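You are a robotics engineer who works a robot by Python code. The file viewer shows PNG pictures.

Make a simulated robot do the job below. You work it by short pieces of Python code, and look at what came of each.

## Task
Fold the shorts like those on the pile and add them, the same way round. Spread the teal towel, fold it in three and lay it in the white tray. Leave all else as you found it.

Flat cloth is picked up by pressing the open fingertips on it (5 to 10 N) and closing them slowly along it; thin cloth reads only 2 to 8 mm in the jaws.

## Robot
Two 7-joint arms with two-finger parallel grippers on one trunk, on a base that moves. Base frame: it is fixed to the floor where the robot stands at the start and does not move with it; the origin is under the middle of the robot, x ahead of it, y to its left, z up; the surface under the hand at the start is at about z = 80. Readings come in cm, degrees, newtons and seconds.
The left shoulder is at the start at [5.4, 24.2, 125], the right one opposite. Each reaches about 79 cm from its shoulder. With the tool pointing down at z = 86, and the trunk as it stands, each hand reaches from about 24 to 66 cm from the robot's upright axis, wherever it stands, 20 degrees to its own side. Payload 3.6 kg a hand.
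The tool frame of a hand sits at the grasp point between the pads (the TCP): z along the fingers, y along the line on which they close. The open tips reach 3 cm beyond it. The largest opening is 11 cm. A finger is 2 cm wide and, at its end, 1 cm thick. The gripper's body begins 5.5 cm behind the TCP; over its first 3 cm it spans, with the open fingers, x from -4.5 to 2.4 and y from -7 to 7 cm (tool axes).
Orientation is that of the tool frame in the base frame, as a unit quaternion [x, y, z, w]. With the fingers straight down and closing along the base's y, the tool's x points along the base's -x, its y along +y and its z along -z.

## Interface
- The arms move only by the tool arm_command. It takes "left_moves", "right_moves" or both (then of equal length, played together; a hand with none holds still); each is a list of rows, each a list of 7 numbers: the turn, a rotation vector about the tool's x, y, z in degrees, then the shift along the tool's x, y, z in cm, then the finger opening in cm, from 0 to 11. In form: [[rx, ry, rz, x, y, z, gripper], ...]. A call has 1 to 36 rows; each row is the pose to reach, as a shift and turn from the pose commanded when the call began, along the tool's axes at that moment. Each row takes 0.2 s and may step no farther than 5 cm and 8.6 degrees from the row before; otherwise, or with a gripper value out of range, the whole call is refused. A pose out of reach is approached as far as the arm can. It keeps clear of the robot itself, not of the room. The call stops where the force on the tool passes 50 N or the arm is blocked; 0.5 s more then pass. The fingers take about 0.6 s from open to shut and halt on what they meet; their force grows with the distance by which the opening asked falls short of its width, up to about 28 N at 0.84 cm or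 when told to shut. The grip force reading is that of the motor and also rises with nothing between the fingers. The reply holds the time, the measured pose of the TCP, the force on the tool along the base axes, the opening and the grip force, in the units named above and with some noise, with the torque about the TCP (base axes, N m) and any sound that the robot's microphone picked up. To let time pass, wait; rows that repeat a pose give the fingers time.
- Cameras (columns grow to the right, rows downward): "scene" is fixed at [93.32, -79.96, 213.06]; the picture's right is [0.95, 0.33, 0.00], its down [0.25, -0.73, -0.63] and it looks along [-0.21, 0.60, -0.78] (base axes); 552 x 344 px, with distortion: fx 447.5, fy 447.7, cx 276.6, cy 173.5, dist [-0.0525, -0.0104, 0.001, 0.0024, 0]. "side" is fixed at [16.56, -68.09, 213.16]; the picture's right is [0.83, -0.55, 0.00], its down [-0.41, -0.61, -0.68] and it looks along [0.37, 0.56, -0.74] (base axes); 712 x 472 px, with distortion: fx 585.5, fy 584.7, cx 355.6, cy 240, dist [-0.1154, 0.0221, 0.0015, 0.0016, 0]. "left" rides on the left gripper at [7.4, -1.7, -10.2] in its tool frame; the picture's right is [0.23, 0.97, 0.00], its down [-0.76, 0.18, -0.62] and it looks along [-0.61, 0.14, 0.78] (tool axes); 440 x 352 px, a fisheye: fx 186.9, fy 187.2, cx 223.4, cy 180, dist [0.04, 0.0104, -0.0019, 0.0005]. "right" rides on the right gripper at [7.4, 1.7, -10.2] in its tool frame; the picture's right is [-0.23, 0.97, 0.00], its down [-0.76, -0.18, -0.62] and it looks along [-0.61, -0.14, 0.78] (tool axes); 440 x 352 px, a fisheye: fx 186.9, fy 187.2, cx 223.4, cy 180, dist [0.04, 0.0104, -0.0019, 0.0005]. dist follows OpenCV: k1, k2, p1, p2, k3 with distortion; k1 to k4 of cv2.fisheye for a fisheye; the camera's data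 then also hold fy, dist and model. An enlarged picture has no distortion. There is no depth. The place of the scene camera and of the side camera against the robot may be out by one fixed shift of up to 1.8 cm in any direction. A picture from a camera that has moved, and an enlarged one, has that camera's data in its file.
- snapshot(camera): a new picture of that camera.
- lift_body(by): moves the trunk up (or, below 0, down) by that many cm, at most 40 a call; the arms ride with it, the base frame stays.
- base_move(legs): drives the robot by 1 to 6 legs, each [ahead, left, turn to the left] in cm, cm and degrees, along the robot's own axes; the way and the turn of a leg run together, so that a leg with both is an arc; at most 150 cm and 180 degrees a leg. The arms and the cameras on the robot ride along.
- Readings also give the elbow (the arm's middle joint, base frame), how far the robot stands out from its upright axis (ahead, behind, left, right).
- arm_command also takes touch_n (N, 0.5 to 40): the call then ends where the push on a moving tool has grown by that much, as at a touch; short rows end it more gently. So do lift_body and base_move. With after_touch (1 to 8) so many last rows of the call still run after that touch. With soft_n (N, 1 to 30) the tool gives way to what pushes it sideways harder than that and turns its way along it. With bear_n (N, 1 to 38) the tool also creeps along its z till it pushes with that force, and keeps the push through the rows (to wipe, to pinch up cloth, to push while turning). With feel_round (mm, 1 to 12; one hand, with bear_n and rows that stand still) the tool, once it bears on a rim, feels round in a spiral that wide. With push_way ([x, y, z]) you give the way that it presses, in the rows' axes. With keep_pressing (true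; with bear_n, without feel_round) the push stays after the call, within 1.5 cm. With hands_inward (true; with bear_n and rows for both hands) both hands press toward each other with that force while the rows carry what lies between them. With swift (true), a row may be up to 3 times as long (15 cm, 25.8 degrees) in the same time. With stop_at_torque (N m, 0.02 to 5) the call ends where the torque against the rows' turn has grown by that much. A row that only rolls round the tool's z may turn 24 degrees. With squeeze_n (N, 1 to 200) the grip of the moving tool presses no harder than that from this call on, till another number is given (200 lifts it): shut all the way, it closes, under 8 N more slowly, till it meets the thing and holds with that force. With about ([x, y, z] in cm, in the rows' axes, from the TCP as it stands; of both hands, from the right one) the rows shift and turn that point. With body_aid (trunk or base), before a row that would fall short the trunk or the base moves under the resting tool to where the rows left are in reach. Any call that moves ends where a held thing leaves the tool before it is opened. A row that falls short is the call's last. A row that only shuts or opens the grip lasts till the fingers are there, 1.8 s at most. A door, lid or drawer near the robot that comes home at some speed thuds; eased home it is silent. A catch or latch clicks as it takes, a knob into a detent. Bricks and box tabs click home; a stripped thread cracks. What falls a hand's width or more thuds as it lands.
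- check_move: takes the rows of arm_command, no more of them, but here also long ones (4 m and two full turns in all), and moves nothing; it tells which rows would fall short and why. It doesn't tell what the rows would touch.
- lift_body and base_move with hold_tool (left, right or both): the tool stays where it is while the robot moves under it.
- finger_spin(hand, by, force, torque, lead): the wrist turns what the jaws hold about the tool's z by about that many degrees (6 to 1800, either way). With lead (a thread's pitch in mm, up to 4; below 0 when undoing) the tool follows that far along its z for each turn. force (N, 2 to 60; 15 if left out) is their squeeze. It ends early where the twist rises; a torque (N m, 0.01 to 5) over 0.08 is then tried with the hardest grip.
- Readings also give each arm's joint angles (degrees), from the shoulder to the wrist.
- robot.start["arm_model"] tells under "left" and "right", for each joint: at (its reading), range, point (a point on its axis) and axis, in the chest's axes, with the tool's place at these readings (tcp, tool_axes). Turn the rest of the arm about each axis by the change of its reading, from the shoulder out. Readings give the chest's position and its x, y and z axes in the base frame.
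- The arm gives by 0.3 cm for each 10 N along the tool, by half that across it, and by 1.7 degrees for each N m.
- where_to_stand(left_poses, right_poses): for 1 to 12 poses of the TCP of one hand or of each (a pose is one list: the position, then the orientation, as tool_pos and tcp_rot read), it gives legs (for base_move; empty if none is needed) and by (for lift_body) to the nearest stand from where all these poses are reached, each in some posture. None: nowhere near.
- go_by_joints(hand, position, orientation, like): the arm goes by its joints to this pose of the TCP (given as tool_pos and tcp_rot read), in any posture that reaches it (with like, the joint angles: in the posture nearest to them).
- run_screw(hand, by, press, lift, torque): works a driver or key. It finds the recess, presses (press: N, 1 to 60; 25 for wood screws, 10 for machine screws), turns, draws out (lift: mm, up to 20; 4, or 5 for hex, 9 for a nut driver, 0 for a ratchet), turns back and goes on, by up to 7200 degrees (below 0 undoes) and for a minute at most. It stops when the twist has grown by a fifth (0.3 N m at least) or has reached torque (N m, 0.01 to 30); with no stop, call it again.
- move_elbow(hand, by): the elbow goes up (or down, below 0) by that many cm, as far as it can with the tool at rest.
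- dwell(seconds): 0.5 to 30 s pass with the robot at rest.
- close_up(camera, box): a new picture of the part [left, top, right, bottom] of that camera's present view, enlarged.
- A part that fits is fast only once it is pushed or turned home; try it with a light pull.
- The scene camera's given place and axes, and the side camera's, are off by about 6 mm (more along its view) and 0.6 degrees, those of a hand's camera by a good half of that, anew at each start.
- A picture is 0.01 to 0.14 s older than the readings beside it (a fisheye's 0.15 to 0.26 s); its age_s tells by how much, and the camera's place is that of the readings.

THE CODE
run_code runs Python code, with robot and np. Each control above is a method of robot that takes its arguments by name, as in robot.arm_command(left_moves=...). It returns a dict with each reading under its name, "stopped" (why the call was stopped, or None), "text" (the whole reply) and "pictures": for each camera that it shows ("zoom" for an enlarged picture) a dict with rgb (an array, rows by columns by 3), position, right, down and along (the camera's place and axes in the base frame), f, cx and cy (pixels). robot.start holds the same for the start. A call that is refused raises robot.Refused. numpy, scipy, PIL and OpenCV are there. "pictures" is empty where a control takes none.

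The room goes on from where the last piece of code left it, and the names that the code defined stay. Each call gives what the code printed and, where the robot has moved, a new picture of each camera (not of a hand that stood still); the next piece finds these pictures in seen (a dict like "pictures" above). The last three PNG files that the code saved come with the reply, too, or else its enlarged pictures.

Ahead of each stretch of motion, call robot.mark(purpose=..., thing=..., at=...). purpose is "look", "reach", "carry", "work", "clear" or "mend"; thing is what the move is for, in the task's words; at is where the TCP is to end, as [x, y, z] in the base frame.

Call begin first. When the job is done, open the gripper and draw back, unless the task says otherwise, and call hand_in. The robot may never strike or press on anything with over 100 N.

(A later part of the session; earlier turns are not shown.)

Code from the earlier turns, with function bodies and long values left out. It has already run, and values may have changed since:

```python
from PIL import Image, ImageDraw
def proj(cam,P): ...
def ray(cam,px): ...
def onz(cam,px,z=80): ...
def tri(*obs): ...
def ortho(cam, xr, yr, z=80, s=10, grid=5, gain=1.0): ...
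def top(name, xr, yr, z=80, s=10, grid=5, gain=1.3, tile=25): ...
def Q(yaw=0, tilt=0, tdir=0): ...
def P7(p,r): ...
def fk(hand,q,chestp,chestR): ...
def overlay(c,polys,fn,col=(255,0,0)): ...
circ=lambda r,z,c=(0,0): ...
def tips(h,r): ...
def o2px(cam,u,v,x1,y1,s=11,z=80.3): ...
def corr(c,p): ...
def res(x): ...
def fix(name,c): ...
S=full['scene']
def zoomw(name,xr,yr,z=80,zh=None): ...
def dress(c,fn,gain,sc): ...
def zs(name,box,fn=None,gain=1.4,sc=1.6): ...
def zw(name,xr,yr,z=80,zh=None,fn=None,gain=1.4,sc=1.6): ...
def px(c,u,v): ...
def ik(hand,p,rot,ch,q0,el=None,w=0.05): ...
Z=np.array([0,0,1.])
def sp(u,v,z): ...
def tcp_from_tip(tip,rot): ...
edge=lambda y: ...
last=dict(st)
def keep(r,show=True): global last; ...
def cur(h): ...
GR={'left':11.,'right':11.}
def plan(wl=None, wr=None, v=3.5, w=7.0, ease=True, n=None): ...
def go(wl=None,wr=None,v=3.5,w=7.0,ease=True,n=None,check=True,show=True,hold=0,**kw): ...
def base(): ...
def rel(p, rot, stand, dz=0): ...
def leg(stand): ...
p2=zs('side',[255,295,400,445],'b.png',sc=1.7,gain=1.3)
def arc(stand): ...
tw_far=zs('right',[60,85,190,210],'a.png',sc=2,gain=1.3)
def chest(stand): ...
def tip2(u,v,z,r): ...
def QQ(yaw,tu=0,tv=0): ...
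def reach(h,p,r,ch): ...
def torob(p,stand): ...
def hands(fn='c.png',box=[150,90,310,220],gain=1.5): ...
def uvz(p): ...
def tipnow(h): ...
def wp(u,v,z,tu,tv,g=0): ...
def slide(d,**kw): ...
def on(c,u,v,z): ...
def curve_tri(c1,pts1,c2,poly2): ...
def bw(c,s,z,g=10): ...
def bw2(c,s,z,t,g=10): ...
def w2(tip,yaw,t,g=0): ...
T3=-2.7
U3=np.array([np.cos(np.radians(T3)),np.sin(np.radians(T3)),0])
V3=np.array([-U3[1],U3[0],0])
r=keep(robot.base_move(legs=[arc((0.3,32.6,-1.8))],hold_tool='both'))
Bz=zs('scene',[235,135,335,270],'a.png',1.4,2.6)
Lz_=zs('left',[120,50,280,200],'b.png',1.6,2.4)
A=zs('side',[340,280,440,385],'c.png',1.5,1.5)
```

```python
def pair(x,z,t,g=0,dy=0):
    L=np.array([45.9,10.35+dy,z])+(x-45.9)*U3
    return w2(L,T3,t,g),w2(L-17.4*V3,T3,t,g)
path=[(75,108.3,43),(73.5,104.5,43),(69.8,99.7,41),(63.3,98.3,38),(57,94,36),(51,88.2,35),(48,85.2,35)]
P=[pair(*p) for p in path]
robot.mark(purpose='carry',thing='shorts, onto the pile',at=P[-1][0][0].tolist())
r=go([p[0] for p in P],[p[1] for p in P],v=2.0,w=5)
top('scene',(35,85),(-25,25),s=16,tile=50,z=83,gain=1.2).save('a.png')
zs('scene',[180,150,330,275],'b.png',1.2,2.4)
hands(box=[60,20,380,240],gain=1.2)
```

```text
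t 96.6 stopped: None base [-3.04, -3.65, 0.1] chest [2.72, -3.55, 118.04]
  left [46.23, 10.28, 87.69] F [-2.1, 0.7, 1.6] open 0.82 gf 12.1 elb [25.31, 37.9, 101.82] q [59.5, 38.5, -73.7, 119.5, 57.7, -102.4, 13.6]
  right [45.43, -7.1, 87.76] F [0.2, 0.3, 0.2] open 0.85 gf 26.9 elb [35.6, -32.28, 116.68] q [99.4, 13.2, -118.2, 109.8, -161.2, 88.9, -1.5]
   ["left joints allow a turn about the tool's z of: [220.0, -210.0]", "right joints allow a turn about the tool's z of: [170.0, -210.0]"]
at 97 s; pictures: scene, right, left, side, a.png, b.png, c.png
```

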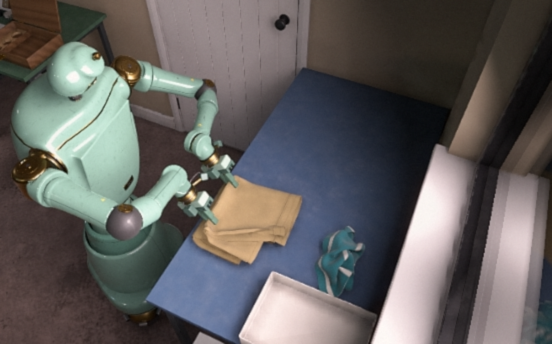

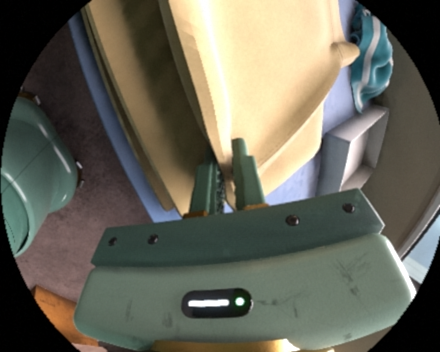

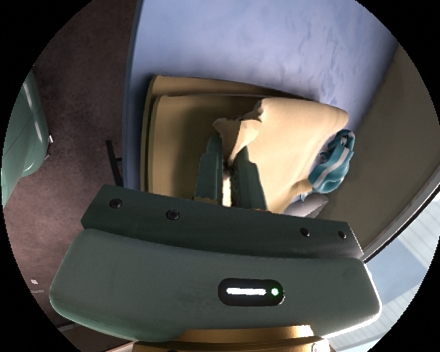

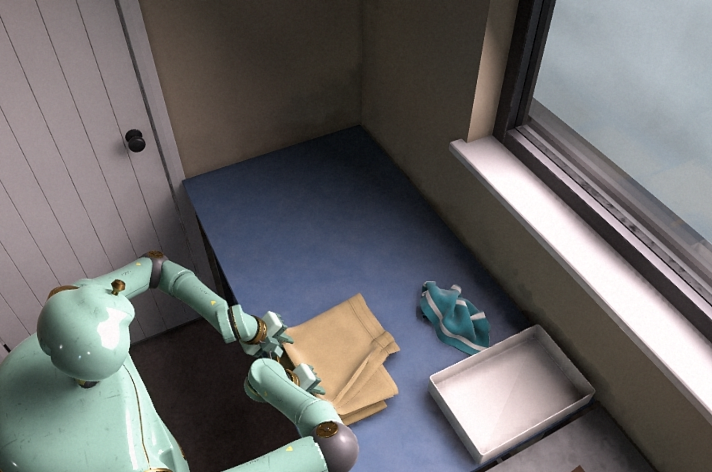

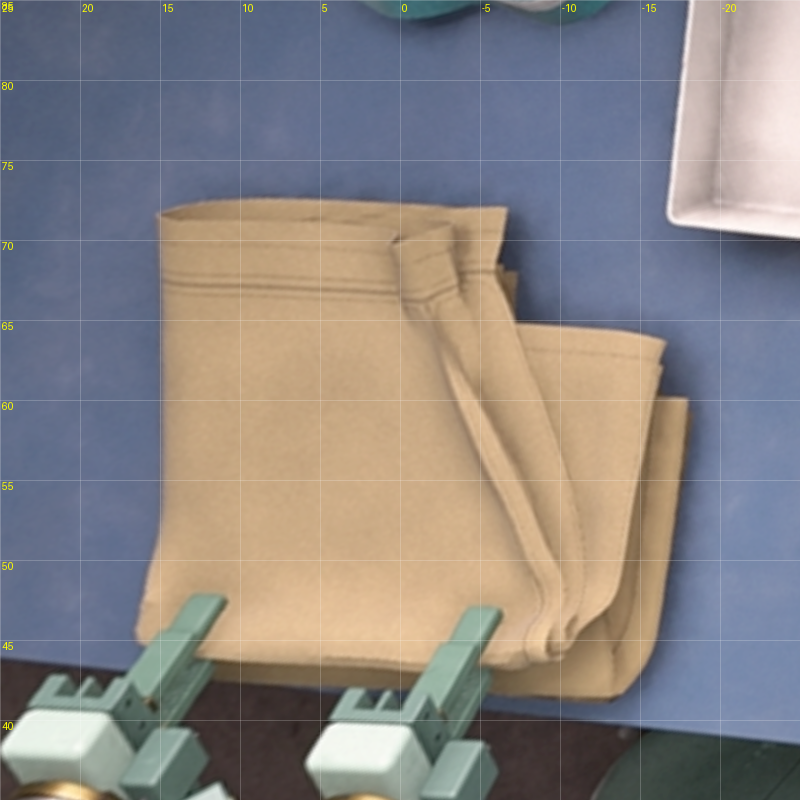

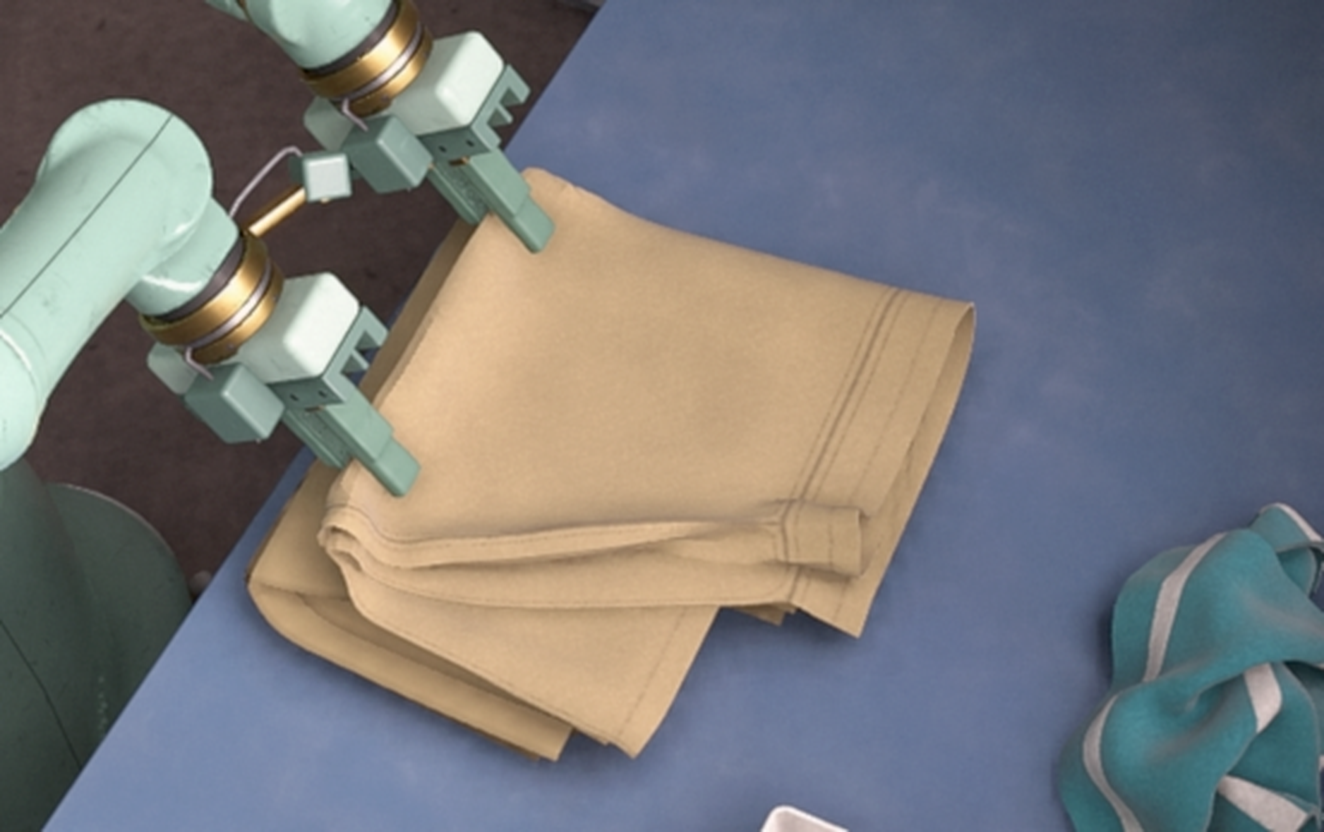

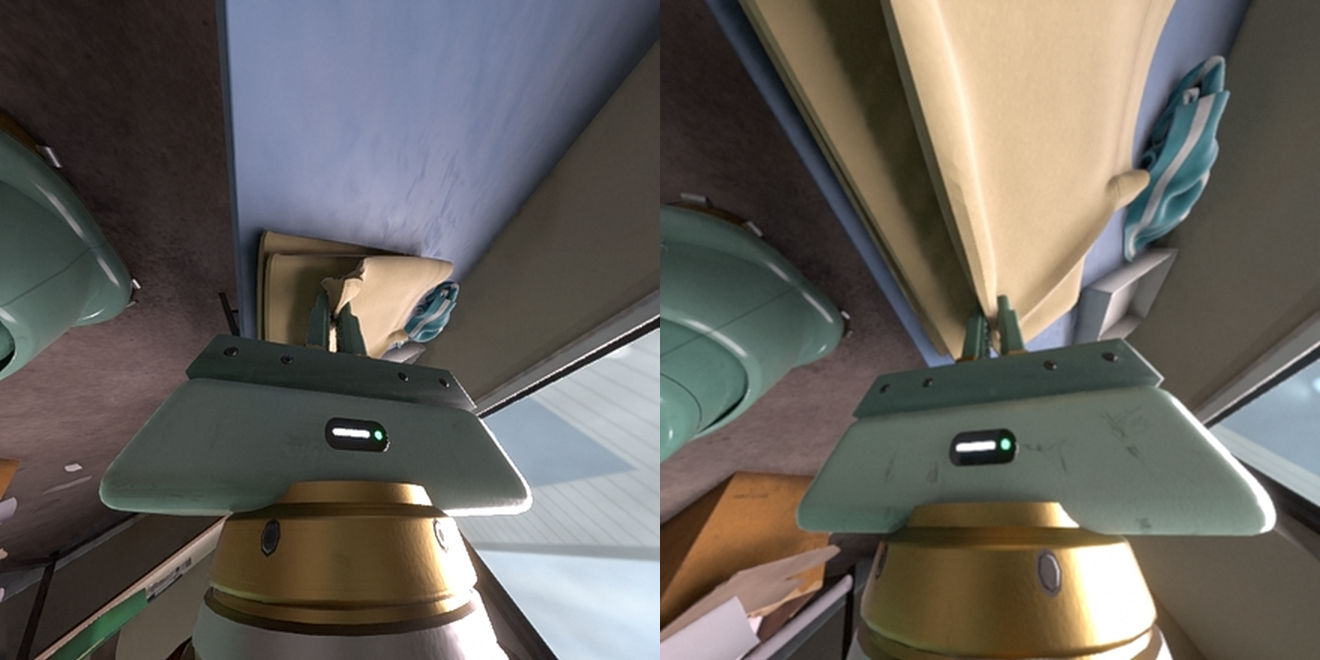

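```python
P=[pair(45.4,84.2,36,0,-0.2)]
robot.mark(purpose='carry',thing='shorts, onto the pile',at=P[-1][0][0].tolist())
r=go([p[0] for p in P],[p[1] for p in P],v=1.0,show=False)
P=[pair(42.5,84.9,36,2.6,-0.2),pair(39.5,87,33,2.6,-0.2),pair(39,94,22,4,-0.2)]
robot.mark(purpose='clear',thing='shorts',at=P[-1][0][0].tolist())
rows=[[0,0,0,0,0,0,g] for g in (2.6,2.6)]
keep(robot.arm_command(left_moves=rows,right_moves=rows),False); GR.update(left=2.6,right=2.6)
r=go([p[0] for p in P],[p[1] for p in P],v=1.8,w=5)
top('scene',(35,85),(-25,25),s=16,tile=50,z=83,gain=1.2).save('a.png')
zs('scene',[180,160,320,275],'b.png',1.2,2.4)
hands(box=[60,20,380,240],gain=1.2)
```

```text
t 102.2 stopped: None base [-3.04, -3.65, 0.1] chest [2.73, -3.53, 117.88]
  left [37.92, 10.56, 96.58] F [-2.8, 1.1, 1.5] open 4.05 gf 0.0 elb [27.9, 38.81, 107.21] q [72.7, 40.4, -70.0, 135.4, 102.1, -129.5, 38.1]
  right [37.05, -6.75, 96.77] F [-0.7, 0.3, 0.2] open 4.05 gf 0.1 elb [34.81, -33.22, 124.21] q [113.0, 15.3, -109.1, 124.7, -136.6, 93.8, -2.9]
   ["left joints allow a turn about the tool's z of: [220.0, -130.0]", "right joints allow a turn about the tool's z of: [200.0, -190.0]"]
at 102 s; pictures: scene, right, left, side, a.png, b.png, c.png
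```

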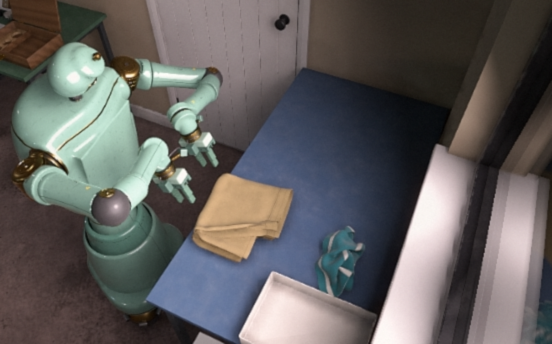

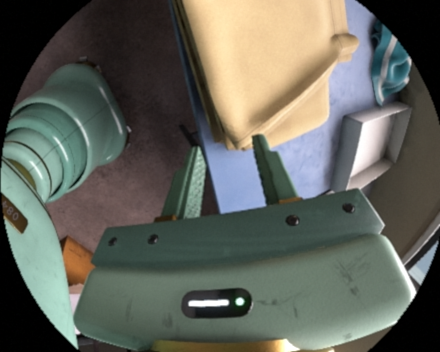

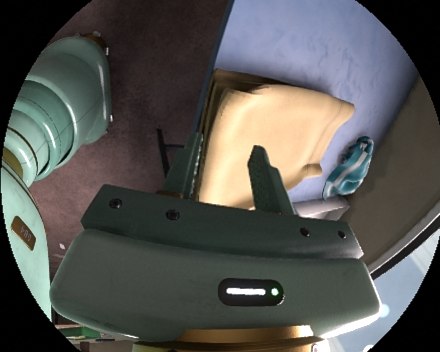

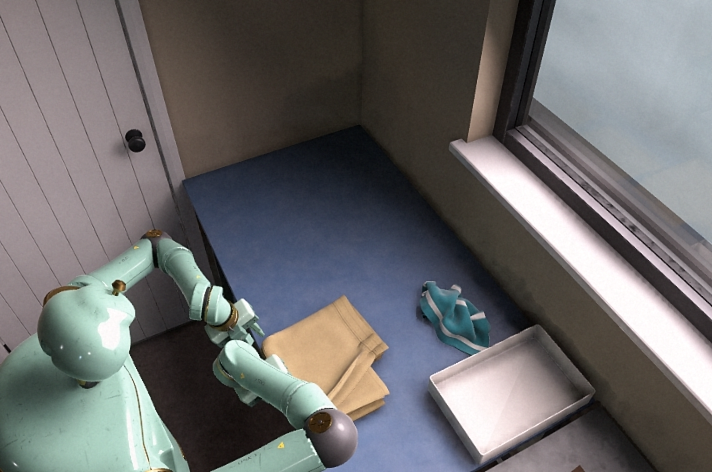

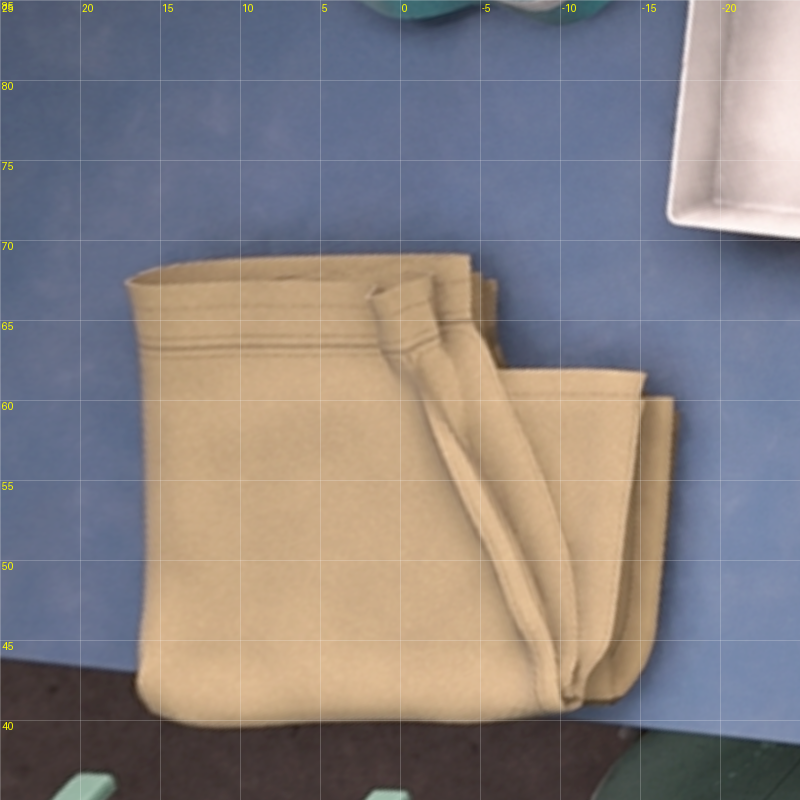

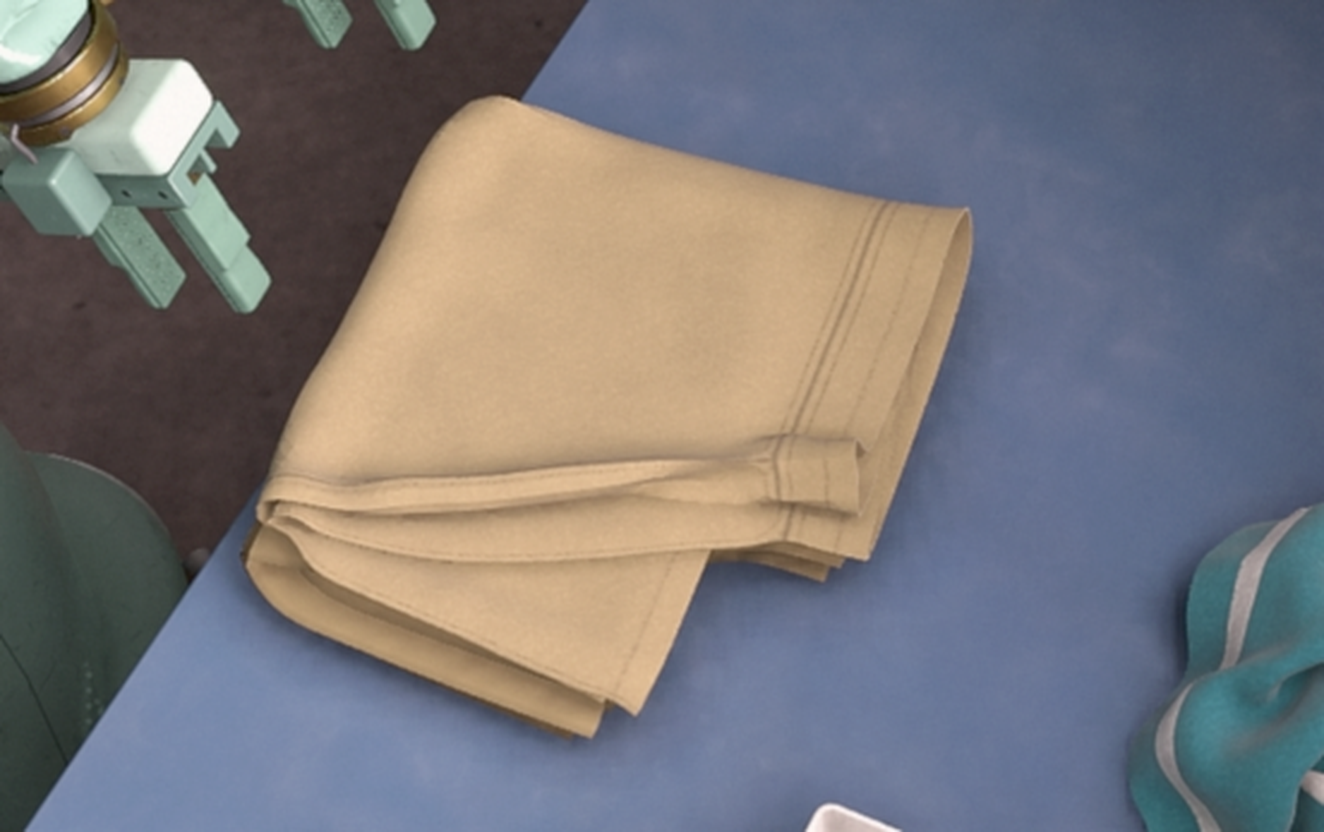

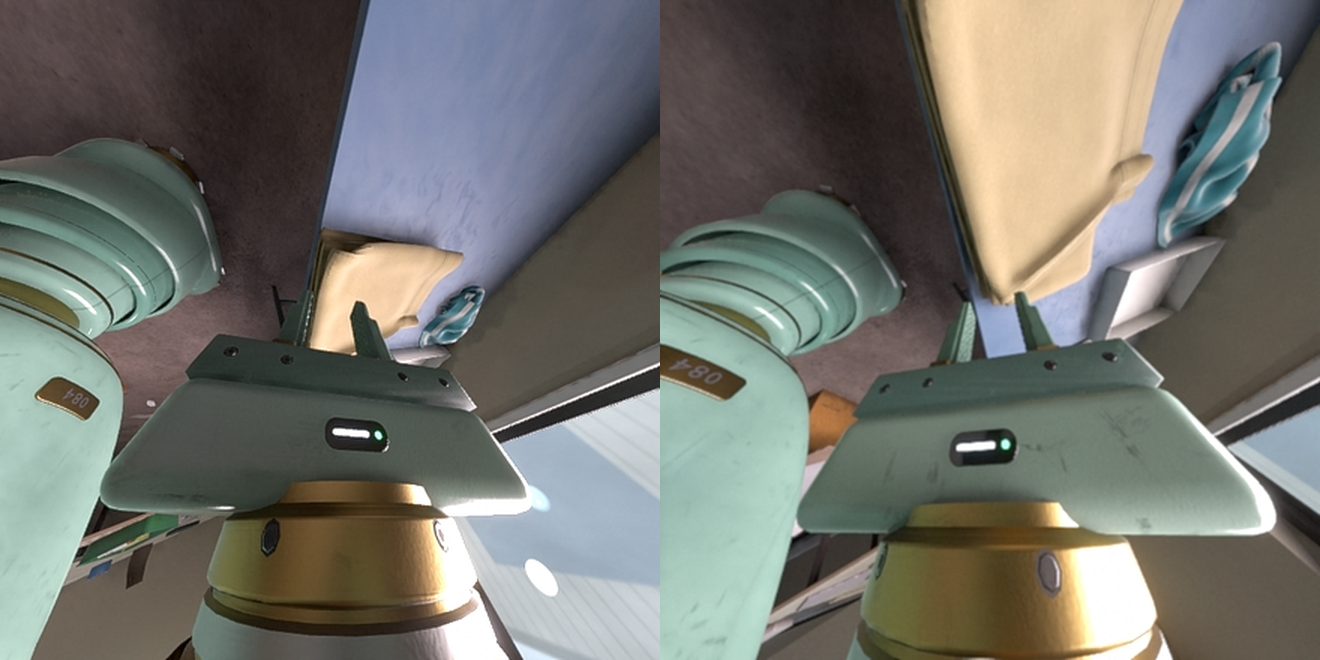

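```python
Bz=zs('scene',[245,205,295,250],'a.png',1.0,2); A=zs('side',[335,320,400,400],'b.png',1.1,1.6); Rz_=zs('right',[290,10,380,100],'c.png',0.7,2.2)
```

```text
at 102 s; pictures: a.png, b.png, c.png
```

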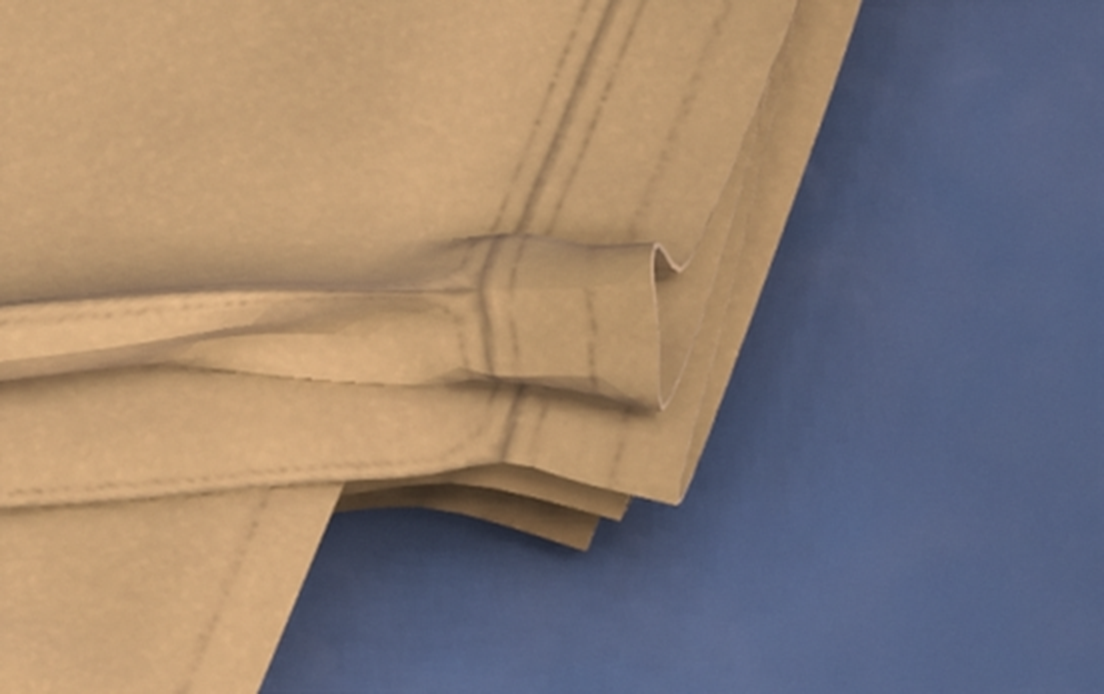

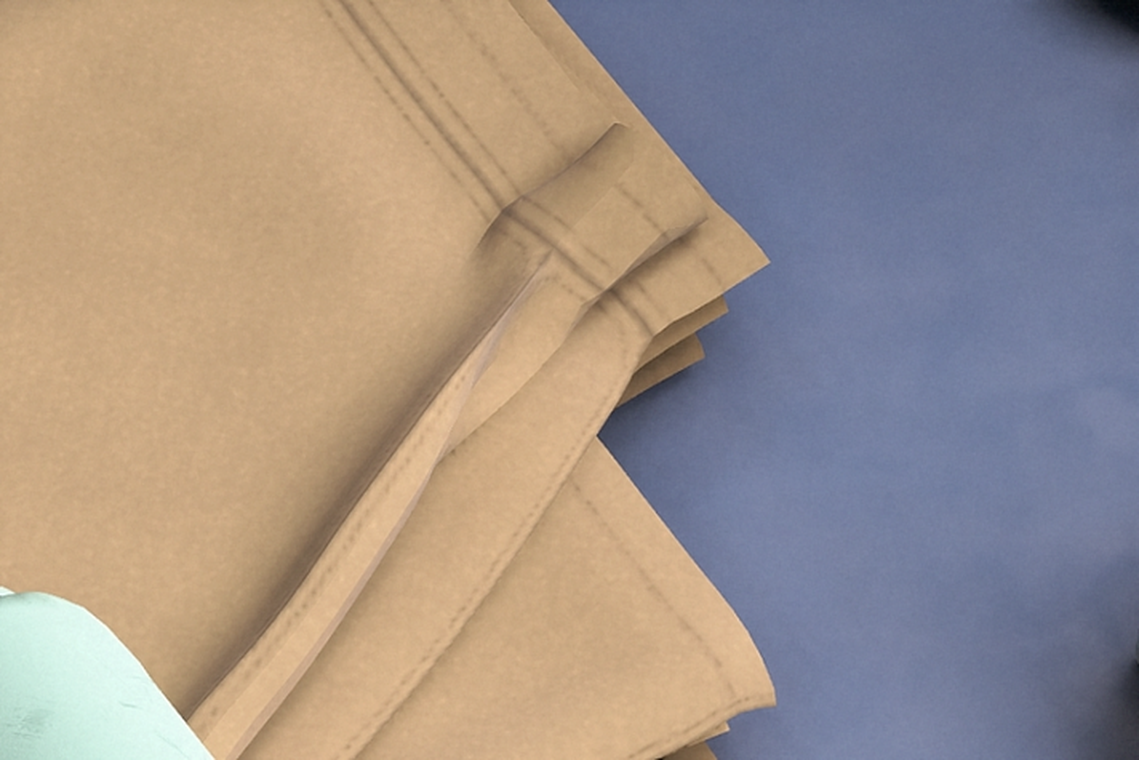

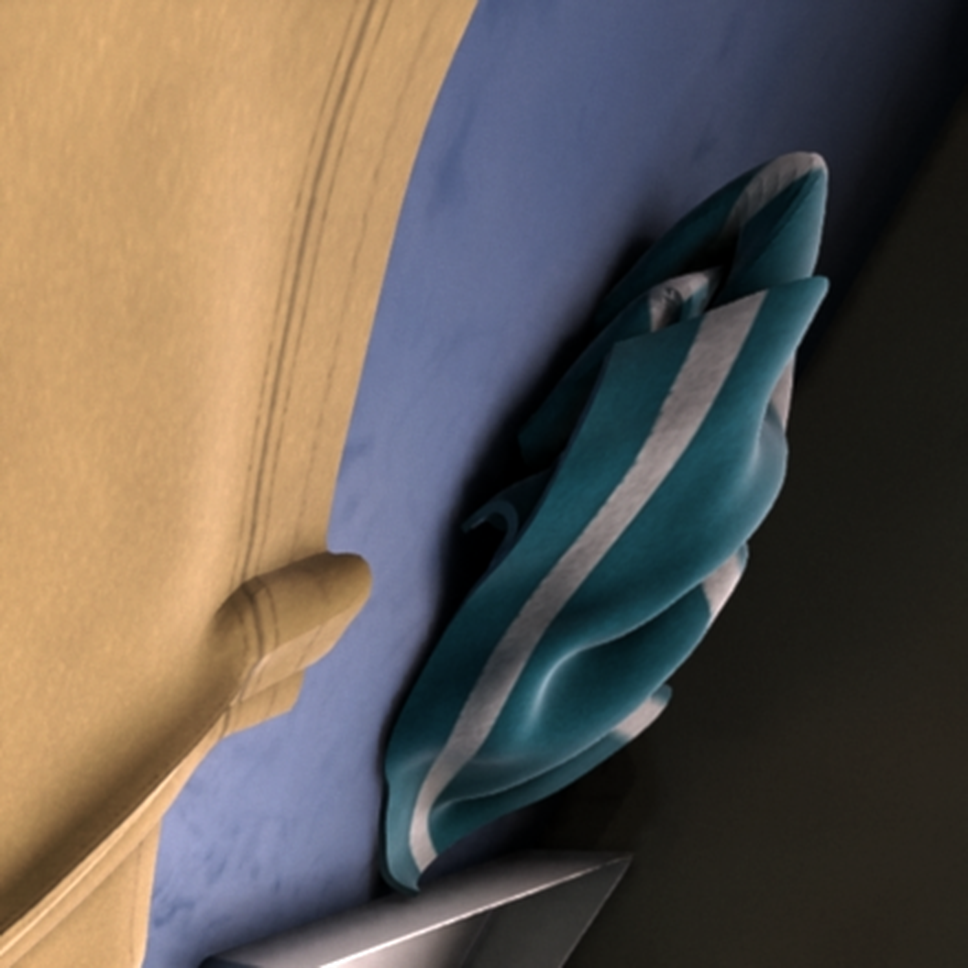

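```python
TW1=zs('side',[405,270,505,365],'a.png',1.6,2); TW2=zs('right',[360,15,425,115],'b.png',1.8,2.4); TW3=zs('left',[310,125,385,210],'c.png',1.8,2.4)
TS=zs('scene',[300,218,385,303],None,1.6,2.4)
print('C1',tri(px(Rz_,612,343),px(tw_far,470,285)),tri(px(TW1,358,292),px(tw_far,470,285)))
print('C2',tri(px(Rz_,415,890),px(tw_far,315,667)),tri(px(Rz_,388,878),px(tw_far,315,667)))
```

```text
C1 (array([86.34105108,  3.72636189, 82.33184647]), [np.float64(0.2755984869177605), np.float64(0.27559848691776073)]) (array([86.16151299,  4.05670668, 82.26329268]), [np.float64(0.07433452667729488), np.float64(0.07433452667725644)])
C2 (array([ 89.24488533, -19.71612371,  82.01258555]), [np.float64(0.060621322427689237), np.float64(0.06062132242768663)]) (array([ 88.95966322, -19.20299783,  81.29292374]), [np.float64(0.8484548516733977), np.float64(0.8484548516734195)])
at 102 s; pictures: a.png, b.png, c.png
```

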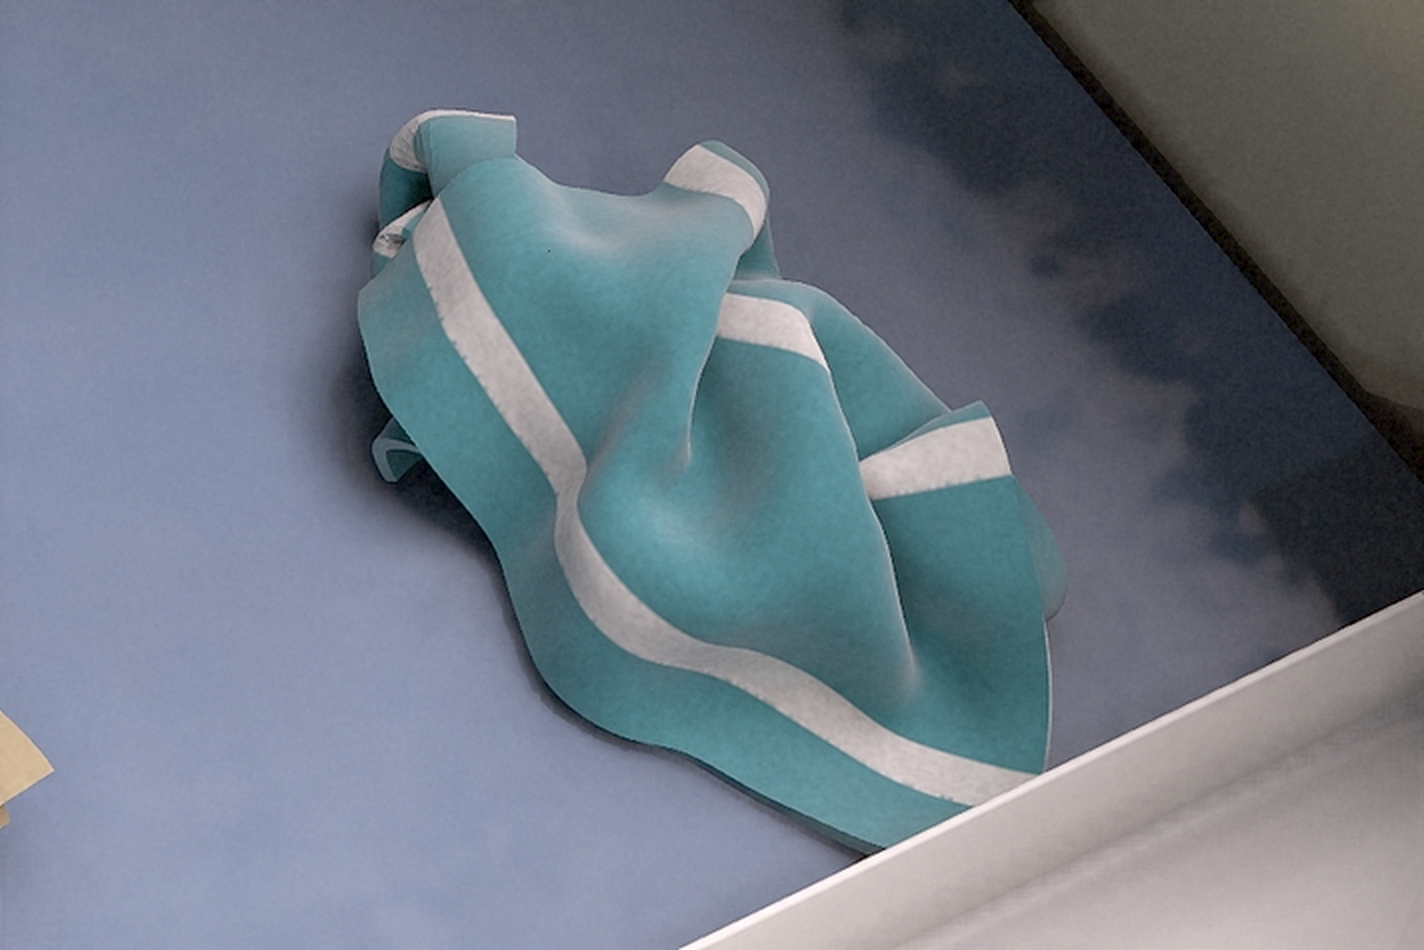

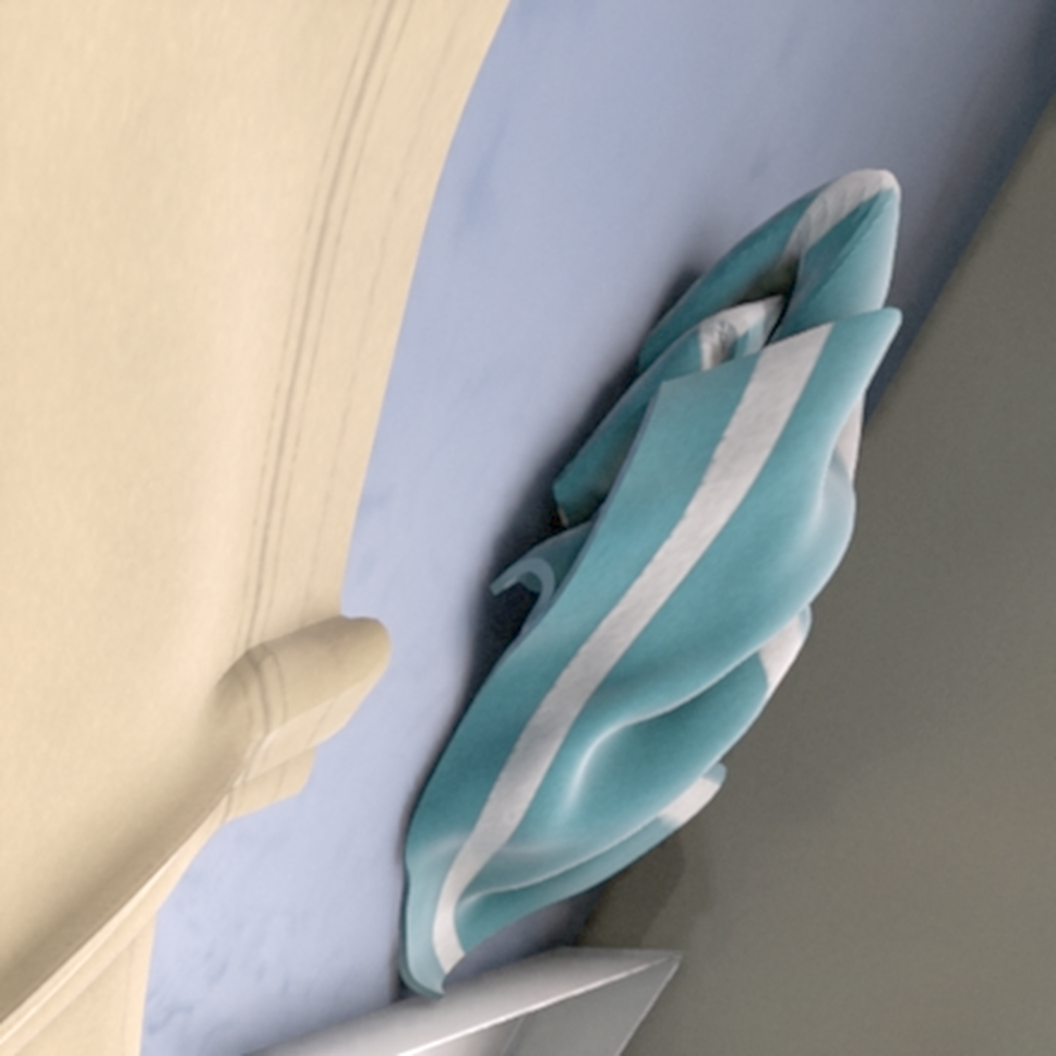

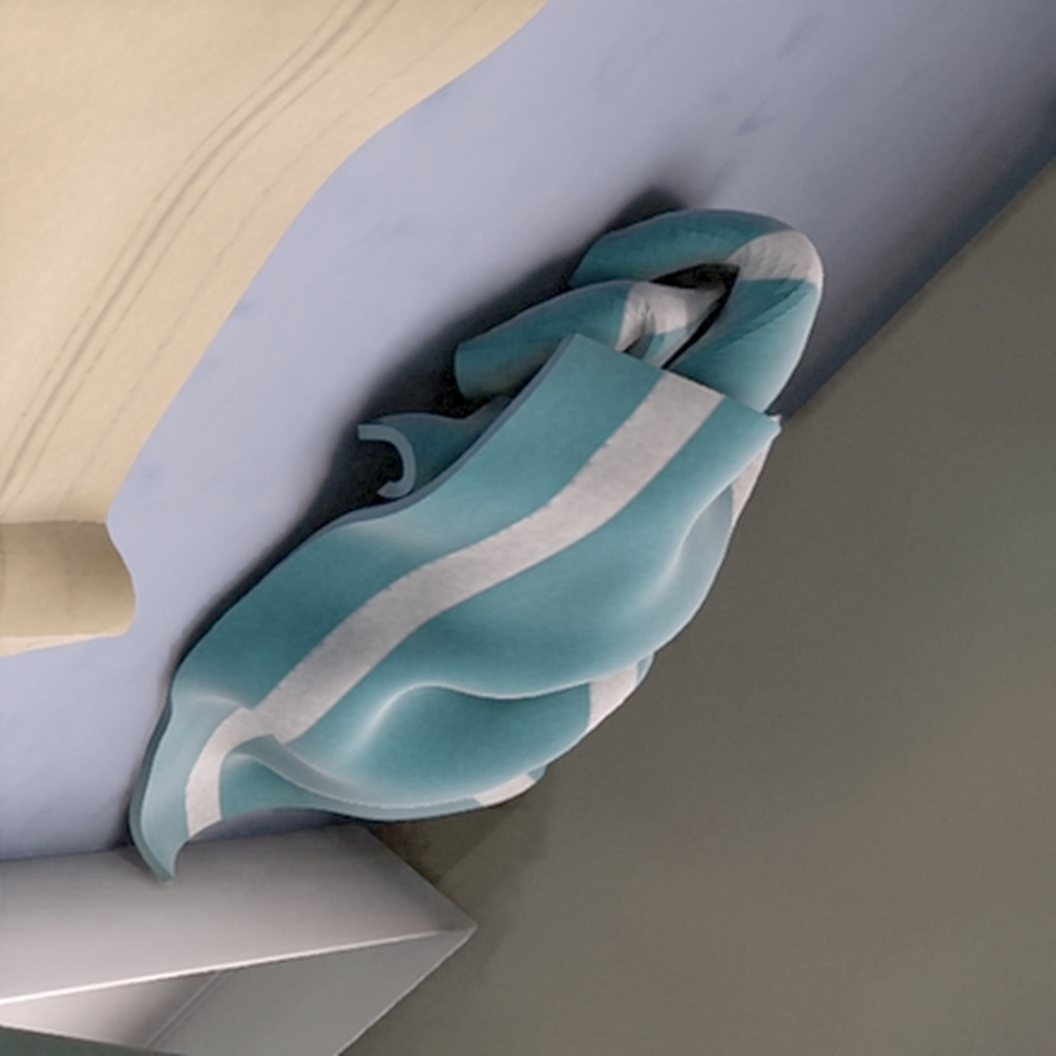

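```python
def T(n,*o):
    p,e=tri(*[px(*a) for a in o]); print(n,p.round(1),np.round(e,2)); return p
T('C1',(TW3,574,335),(TW2,663,381),(TW1,358,292),(tw_far,470,285))
T('stripe near',(TW3,665,372),(TW2,762,348),(TW1,413,235),(tw_far,517,378))
T('stripe far',(TW3,724,397),(TW2,832,323),(TW1,441,197),(tw_far,538,430))
T('crest',(TW3,779,422),(TW2,900,315),(tw_far,615,505))
T('under1 tip',(TW3,457,345),(TW2,555,488),(tw_far,435,265))
T('hook',(TW3,360,428),(TW2,492,588),(TW1,390,480))
T('under1 stripe',(TW3,640,285),(TW2,705,322),(tw_far,545,295),(TW1,380,240))
T('under2 top',(TW3,815,260),(TW2,890,180),(TW1,420,118))
T('C2',(TW3,168,880),(TW2,442,993),(tw_far,315,667))
def curve(c1,pts1,c2,poly2):
    poly=np.array(poly2,float); tt=np.linspace(0,len(poly)-1,150); P2=np.c_[np.interp(tt,range(len(poly)),poly[:,0]),np.interp(tt,range(len(poly)),poly[:,1])]
    out=[]
    for a in pts1:
        best=min((tri(px(c1,*a),px(c2,*b)) for b in P2),key=lambda x:x[1][0]); print(a,best[0].round(1),round(best[1][0],2)); out.append(best[0])
    return np.array(out)
print('near edge')
E=curve(TW1,[(358,292),(375,380),(440,480),(495,550),(520,640),(580,720),(680,752),(780,805),(870,850)],TW3,[(574,335),(520,400),(460,465),(400,505),(320,535),(230,610),(180,665),(165,735),(140,800),(145,850),(168,880)])
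print(np.linalg.norm(np.diff(E,axis=0),axis=1).sum())
print('stripe near side')
E=curve(TW1,[(413,235),(440,320),(500,410),(555,500),(570,580),(640,655),(740,690),(860,760),(970,803)],TW3,[(665,372),(600,450),(530,515),(400,575),(330,640),(255,710),(205,745),(187,800),(190,835)])
T('stripe right end far',(TW3,222,818),(TW2,467,952),(TW1,1042,775))
ortho(TS,(78,102),(-24,12),s=30,z=82,gain=1.5,grid=2).save('a.png')
```

```text
C1 [86.2  3.9 82.5] [0.23 0.48 0.21 0.19]
stripe near [87.8  3.7 84.3] [0.28 0.46 0.2  0.16]
stripe far [88.6  3.7 85.5] [0.29 0.49 0.18 0.2 ]
crest [91.   3.1 86.2] [0.28 0.43 0.23]
under1 tip [85.8  2.1 80.4] [0.47 0.55 0.2 ]
hook [84.  -0.5 80.3] [0.39 0.41 0.18]
under1 stripe [87.7  5.1 82.4] [0.49 0.46 0.16 0.05]
under2 top [90.5  6.8 84.4] [0.55 0.64 0.22]
C2 [ 89.3 -19.5  82.1] [0.25 0.26 0.1 ]
near edge
(358, 292) [85.9  3.9 82.6] 0.01
(375, 380) [84.1  0.9 83.2] 0.01
(440, 480) [84.1 -2.2 82. ] 0.01
(495, 550) [84.5 -4.3 80.9] 0.03
(520, 640) [83.4 -6.9 80.7] 0.03
(580, 720) [ 82.8 -10.1  81.4] 0.01
(680, 752) [ 84.6 -12.2  81. ] 0.0
(780, 805) [ 84.5 -15.9  83.4] 0.01
(870, 850) [ 86.6 -17.4  81.7] 0.22
25.75896200502551
stripe near side
(413, 235) [87.5  3.6 84.4] 0.01
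(440, 320) [86.   0.6 84.8] 0.01
(500, 410) [86.1 -2.1 83.8] 0.03
(555, 500) [85.9 -4.9 82.9] 0.02
(570, 580) [84.5 -7.3 83.1] 0.01
(640, 655) [84.8 -9.9 82.5] 0.01
(740, 690) [ 87.  -11.8  81.4] 0.02
(860, 760) [ 88.5 -15.   80.9] 0.01
(970, 803) [ 89.9 -17.7  81.3] 0.12
stripe right end far [ 92.4 -18.1  81. ] [0.4  0.41 0.14]
at 102 s; pictures: a.png
```

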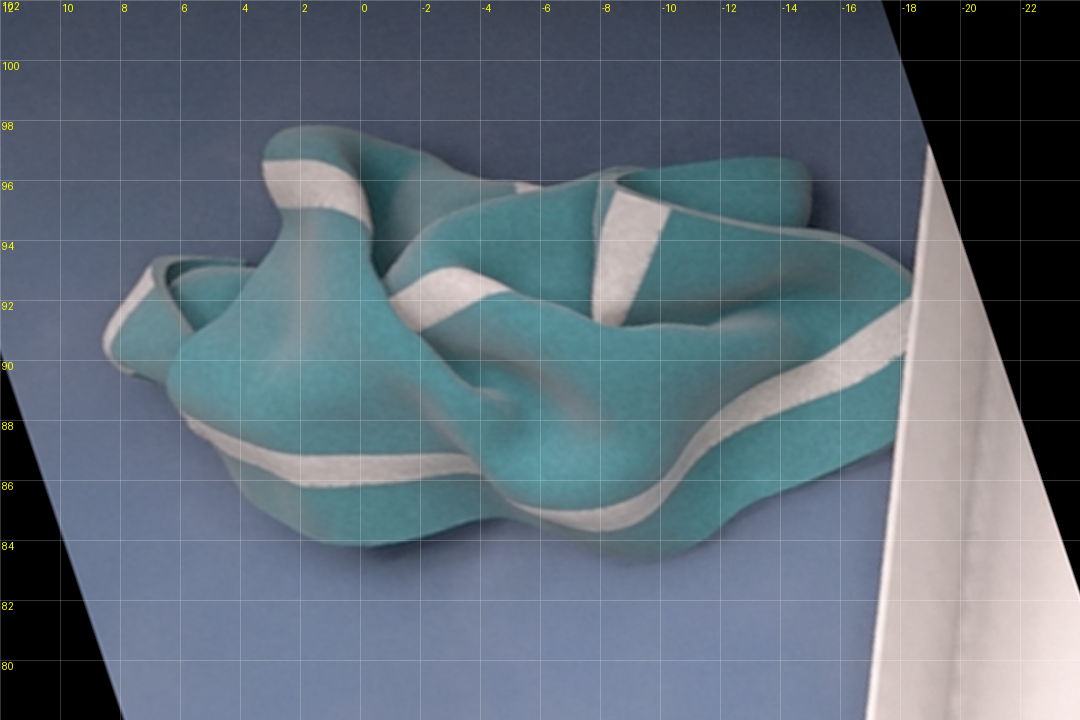

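```python
pics={k:robot.snapshot(camera=k)['pictures'][k] for k in('left','right','scene')}
a=ortho(pics['right'],(-20,70),(-60,40),s=7,z=6,gain=1.8,grid=10); b=ortho(pics['left'],(-20,70),(-60,40),s=7,z=6,gain=1.8,grid=10)
im=Image.new('RGB',(a.width+b.width,a.height)); im.paste(a,(0,0)); im.paste(b,(a.width,0)); im.save('a.png')
G=zs('scene',[100,260,230,344],'b.png',1.8,2)
print(base())
```

```text
[-3.04 -3.65  0.1 ]
at 102 s; pictures: a.png, b.png
```

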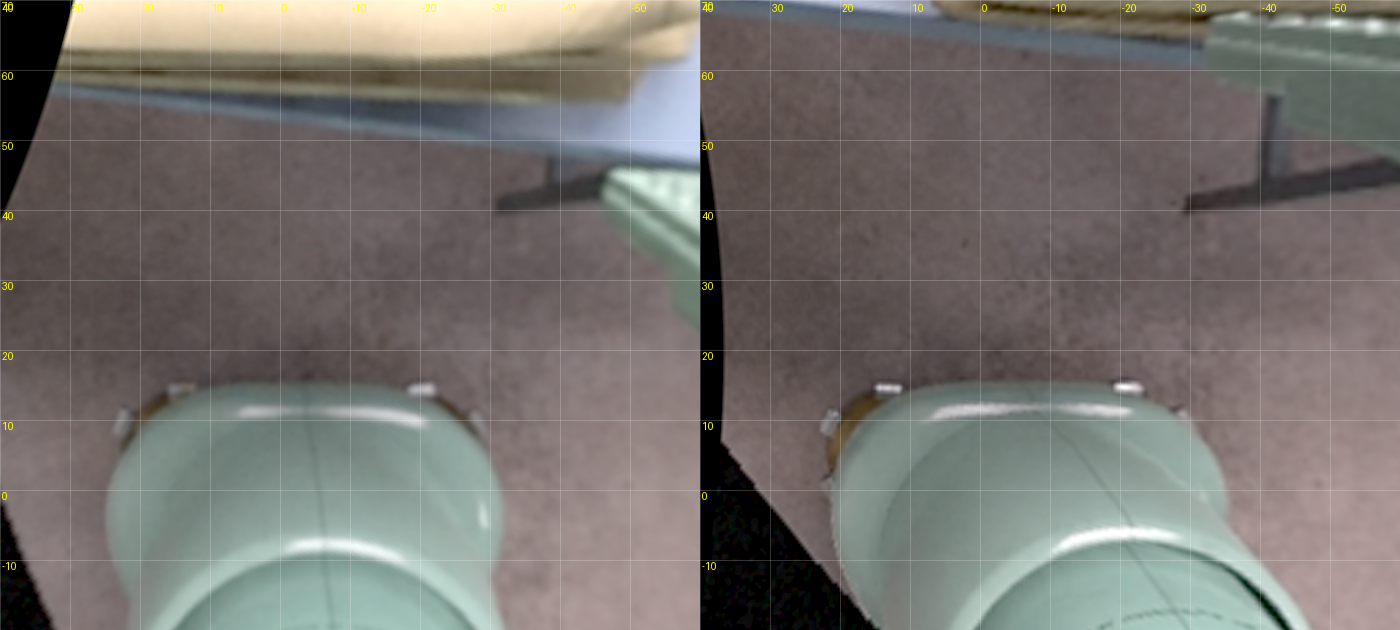

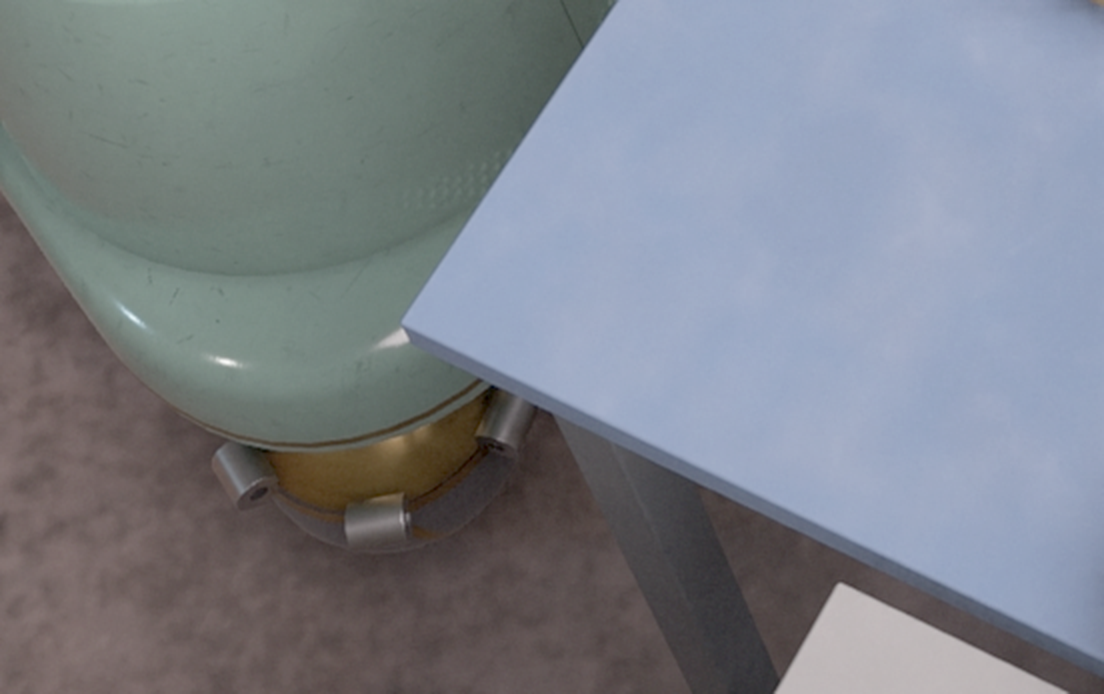

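```python
def dirv(a): return np.array([np.cos(np.radians(a)),np.sin(np.radians(a)),0])
YL=-18; rl=Q(YL-90,58,YL); Tl=rl.as_matrix(); print(Tl.round(2))
Epos=np.array([84.6,1.6,83.05])
# lower finger's pad tip is to end 1.5 cm under the edge
low=Epos+1.5*dirv(YL)-0.9*Z; upv=Tl[:,1]*np.sign(Tl[2,1]); cen=low+2.5*upv; print(low,cen)
pre=cen-5*dirv(YL)+0.3*Z
rr=Q(20-180,18,20); preR=np.array([85,-12,92.])
ST3=(20,-2,0); ch=chest(ST3)
for h,p,r in(('left',tcp_from_tip(pre,rl),rl),('right',tcp_from_tip(preR,rr),rr)):
    q,e,pts=ik(h,p,r,ch,np.array(last[h+'_joint angles'])); print(h,reach(h,p,r,ch),q.round(0),round(e,2),pts[3].round(0),pts[5].round(0))
robot.mark(purpose='reach',thing='teal towel, near corners',at=tcp_from_tip(cen,rl).tolist())
keep(robot.base_move(legs=[arc(ST3)]))
rm=Q(YL/2-90,42,YL/2); rrm=Q(-125,20,5)
r=go([(np.array([73,6,94.]),rm,5),(tcp_from_tip(pre,rl),rl,5)],[(np.array([72,-11,97.]),rrm,4),(tcp_from_tip(preR,rr),rr,4)],v=3)
hands(box=[110,40,340,230],gain=1.5)
```

```text
[[ 0.31  0.5   0.81]
 [ 0.95 -0.16 -0.26]
 [ 0.    0.85 -0.53]]
[86.02658477  1.13647451 82.15      ] [87.2865427   0.72708936 84.27012024]
left 45.6 [ 72.  26. -94.  93.  21. -60.   9.] 0.0 [ 53.  33. 104.] [65.  8. 96.]
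right 53.1 [  95.   20.  -94.   68. -124.   81.    7.] 0.0 [ 57. -34. 116.] [ 79. -14. 113.]
t 105.8 stopped: None base [20.19, -2.03, -0.2] chest [25.84, -1.92, 117.88]
  left [61.07, 12.0, 96.56] F [-2.4, 1.8, 1.1] open 4.05 gf 0.1 elb [51.19, 40.3, 107.19] q [72.7, 40.5, -70.0, 135.5, 102.1, -129.5, 38.2]
  right [60.13, -5.31, 96.8] F [-0.9, 0.1, 0.1] open 4.05 gf 0.1 elb [57.81, -31.72, 124.2] q [113.0, 15.2, -109.1, 124.7, -136.6, 93.8, -2.8]
t 108.9 stopped: None base [20.18, -2.03, -0.2] chest [25.88, -1.96, 117.88]
  left [80.07, 3.08, 86.16] F [-3.6, 0.9, 0.9] open 4.96 gf 0.1 elb [50.51, 33.2, 98.9] q [58.0, 25.8, -75.4, 95.0, 19.6, -62.4, -7.3]
  right [84.18, -12.3, 94.88] F [-1.0, 0.0, 0.7] open 4.05 gf 0.0 elb [57.9, -34.4, 115.81] q [95.9, 20.5, -93.9, 70.3, -123.6, 81.5, 8.7]
   ["left joints allow a turn about the tool's z of: [230.0, -160.0]", "right joints allow a turn about the tool's z of: [180.0, -180.0]"]
at 109 s; pictures: scene, right, left, side, c.png
```

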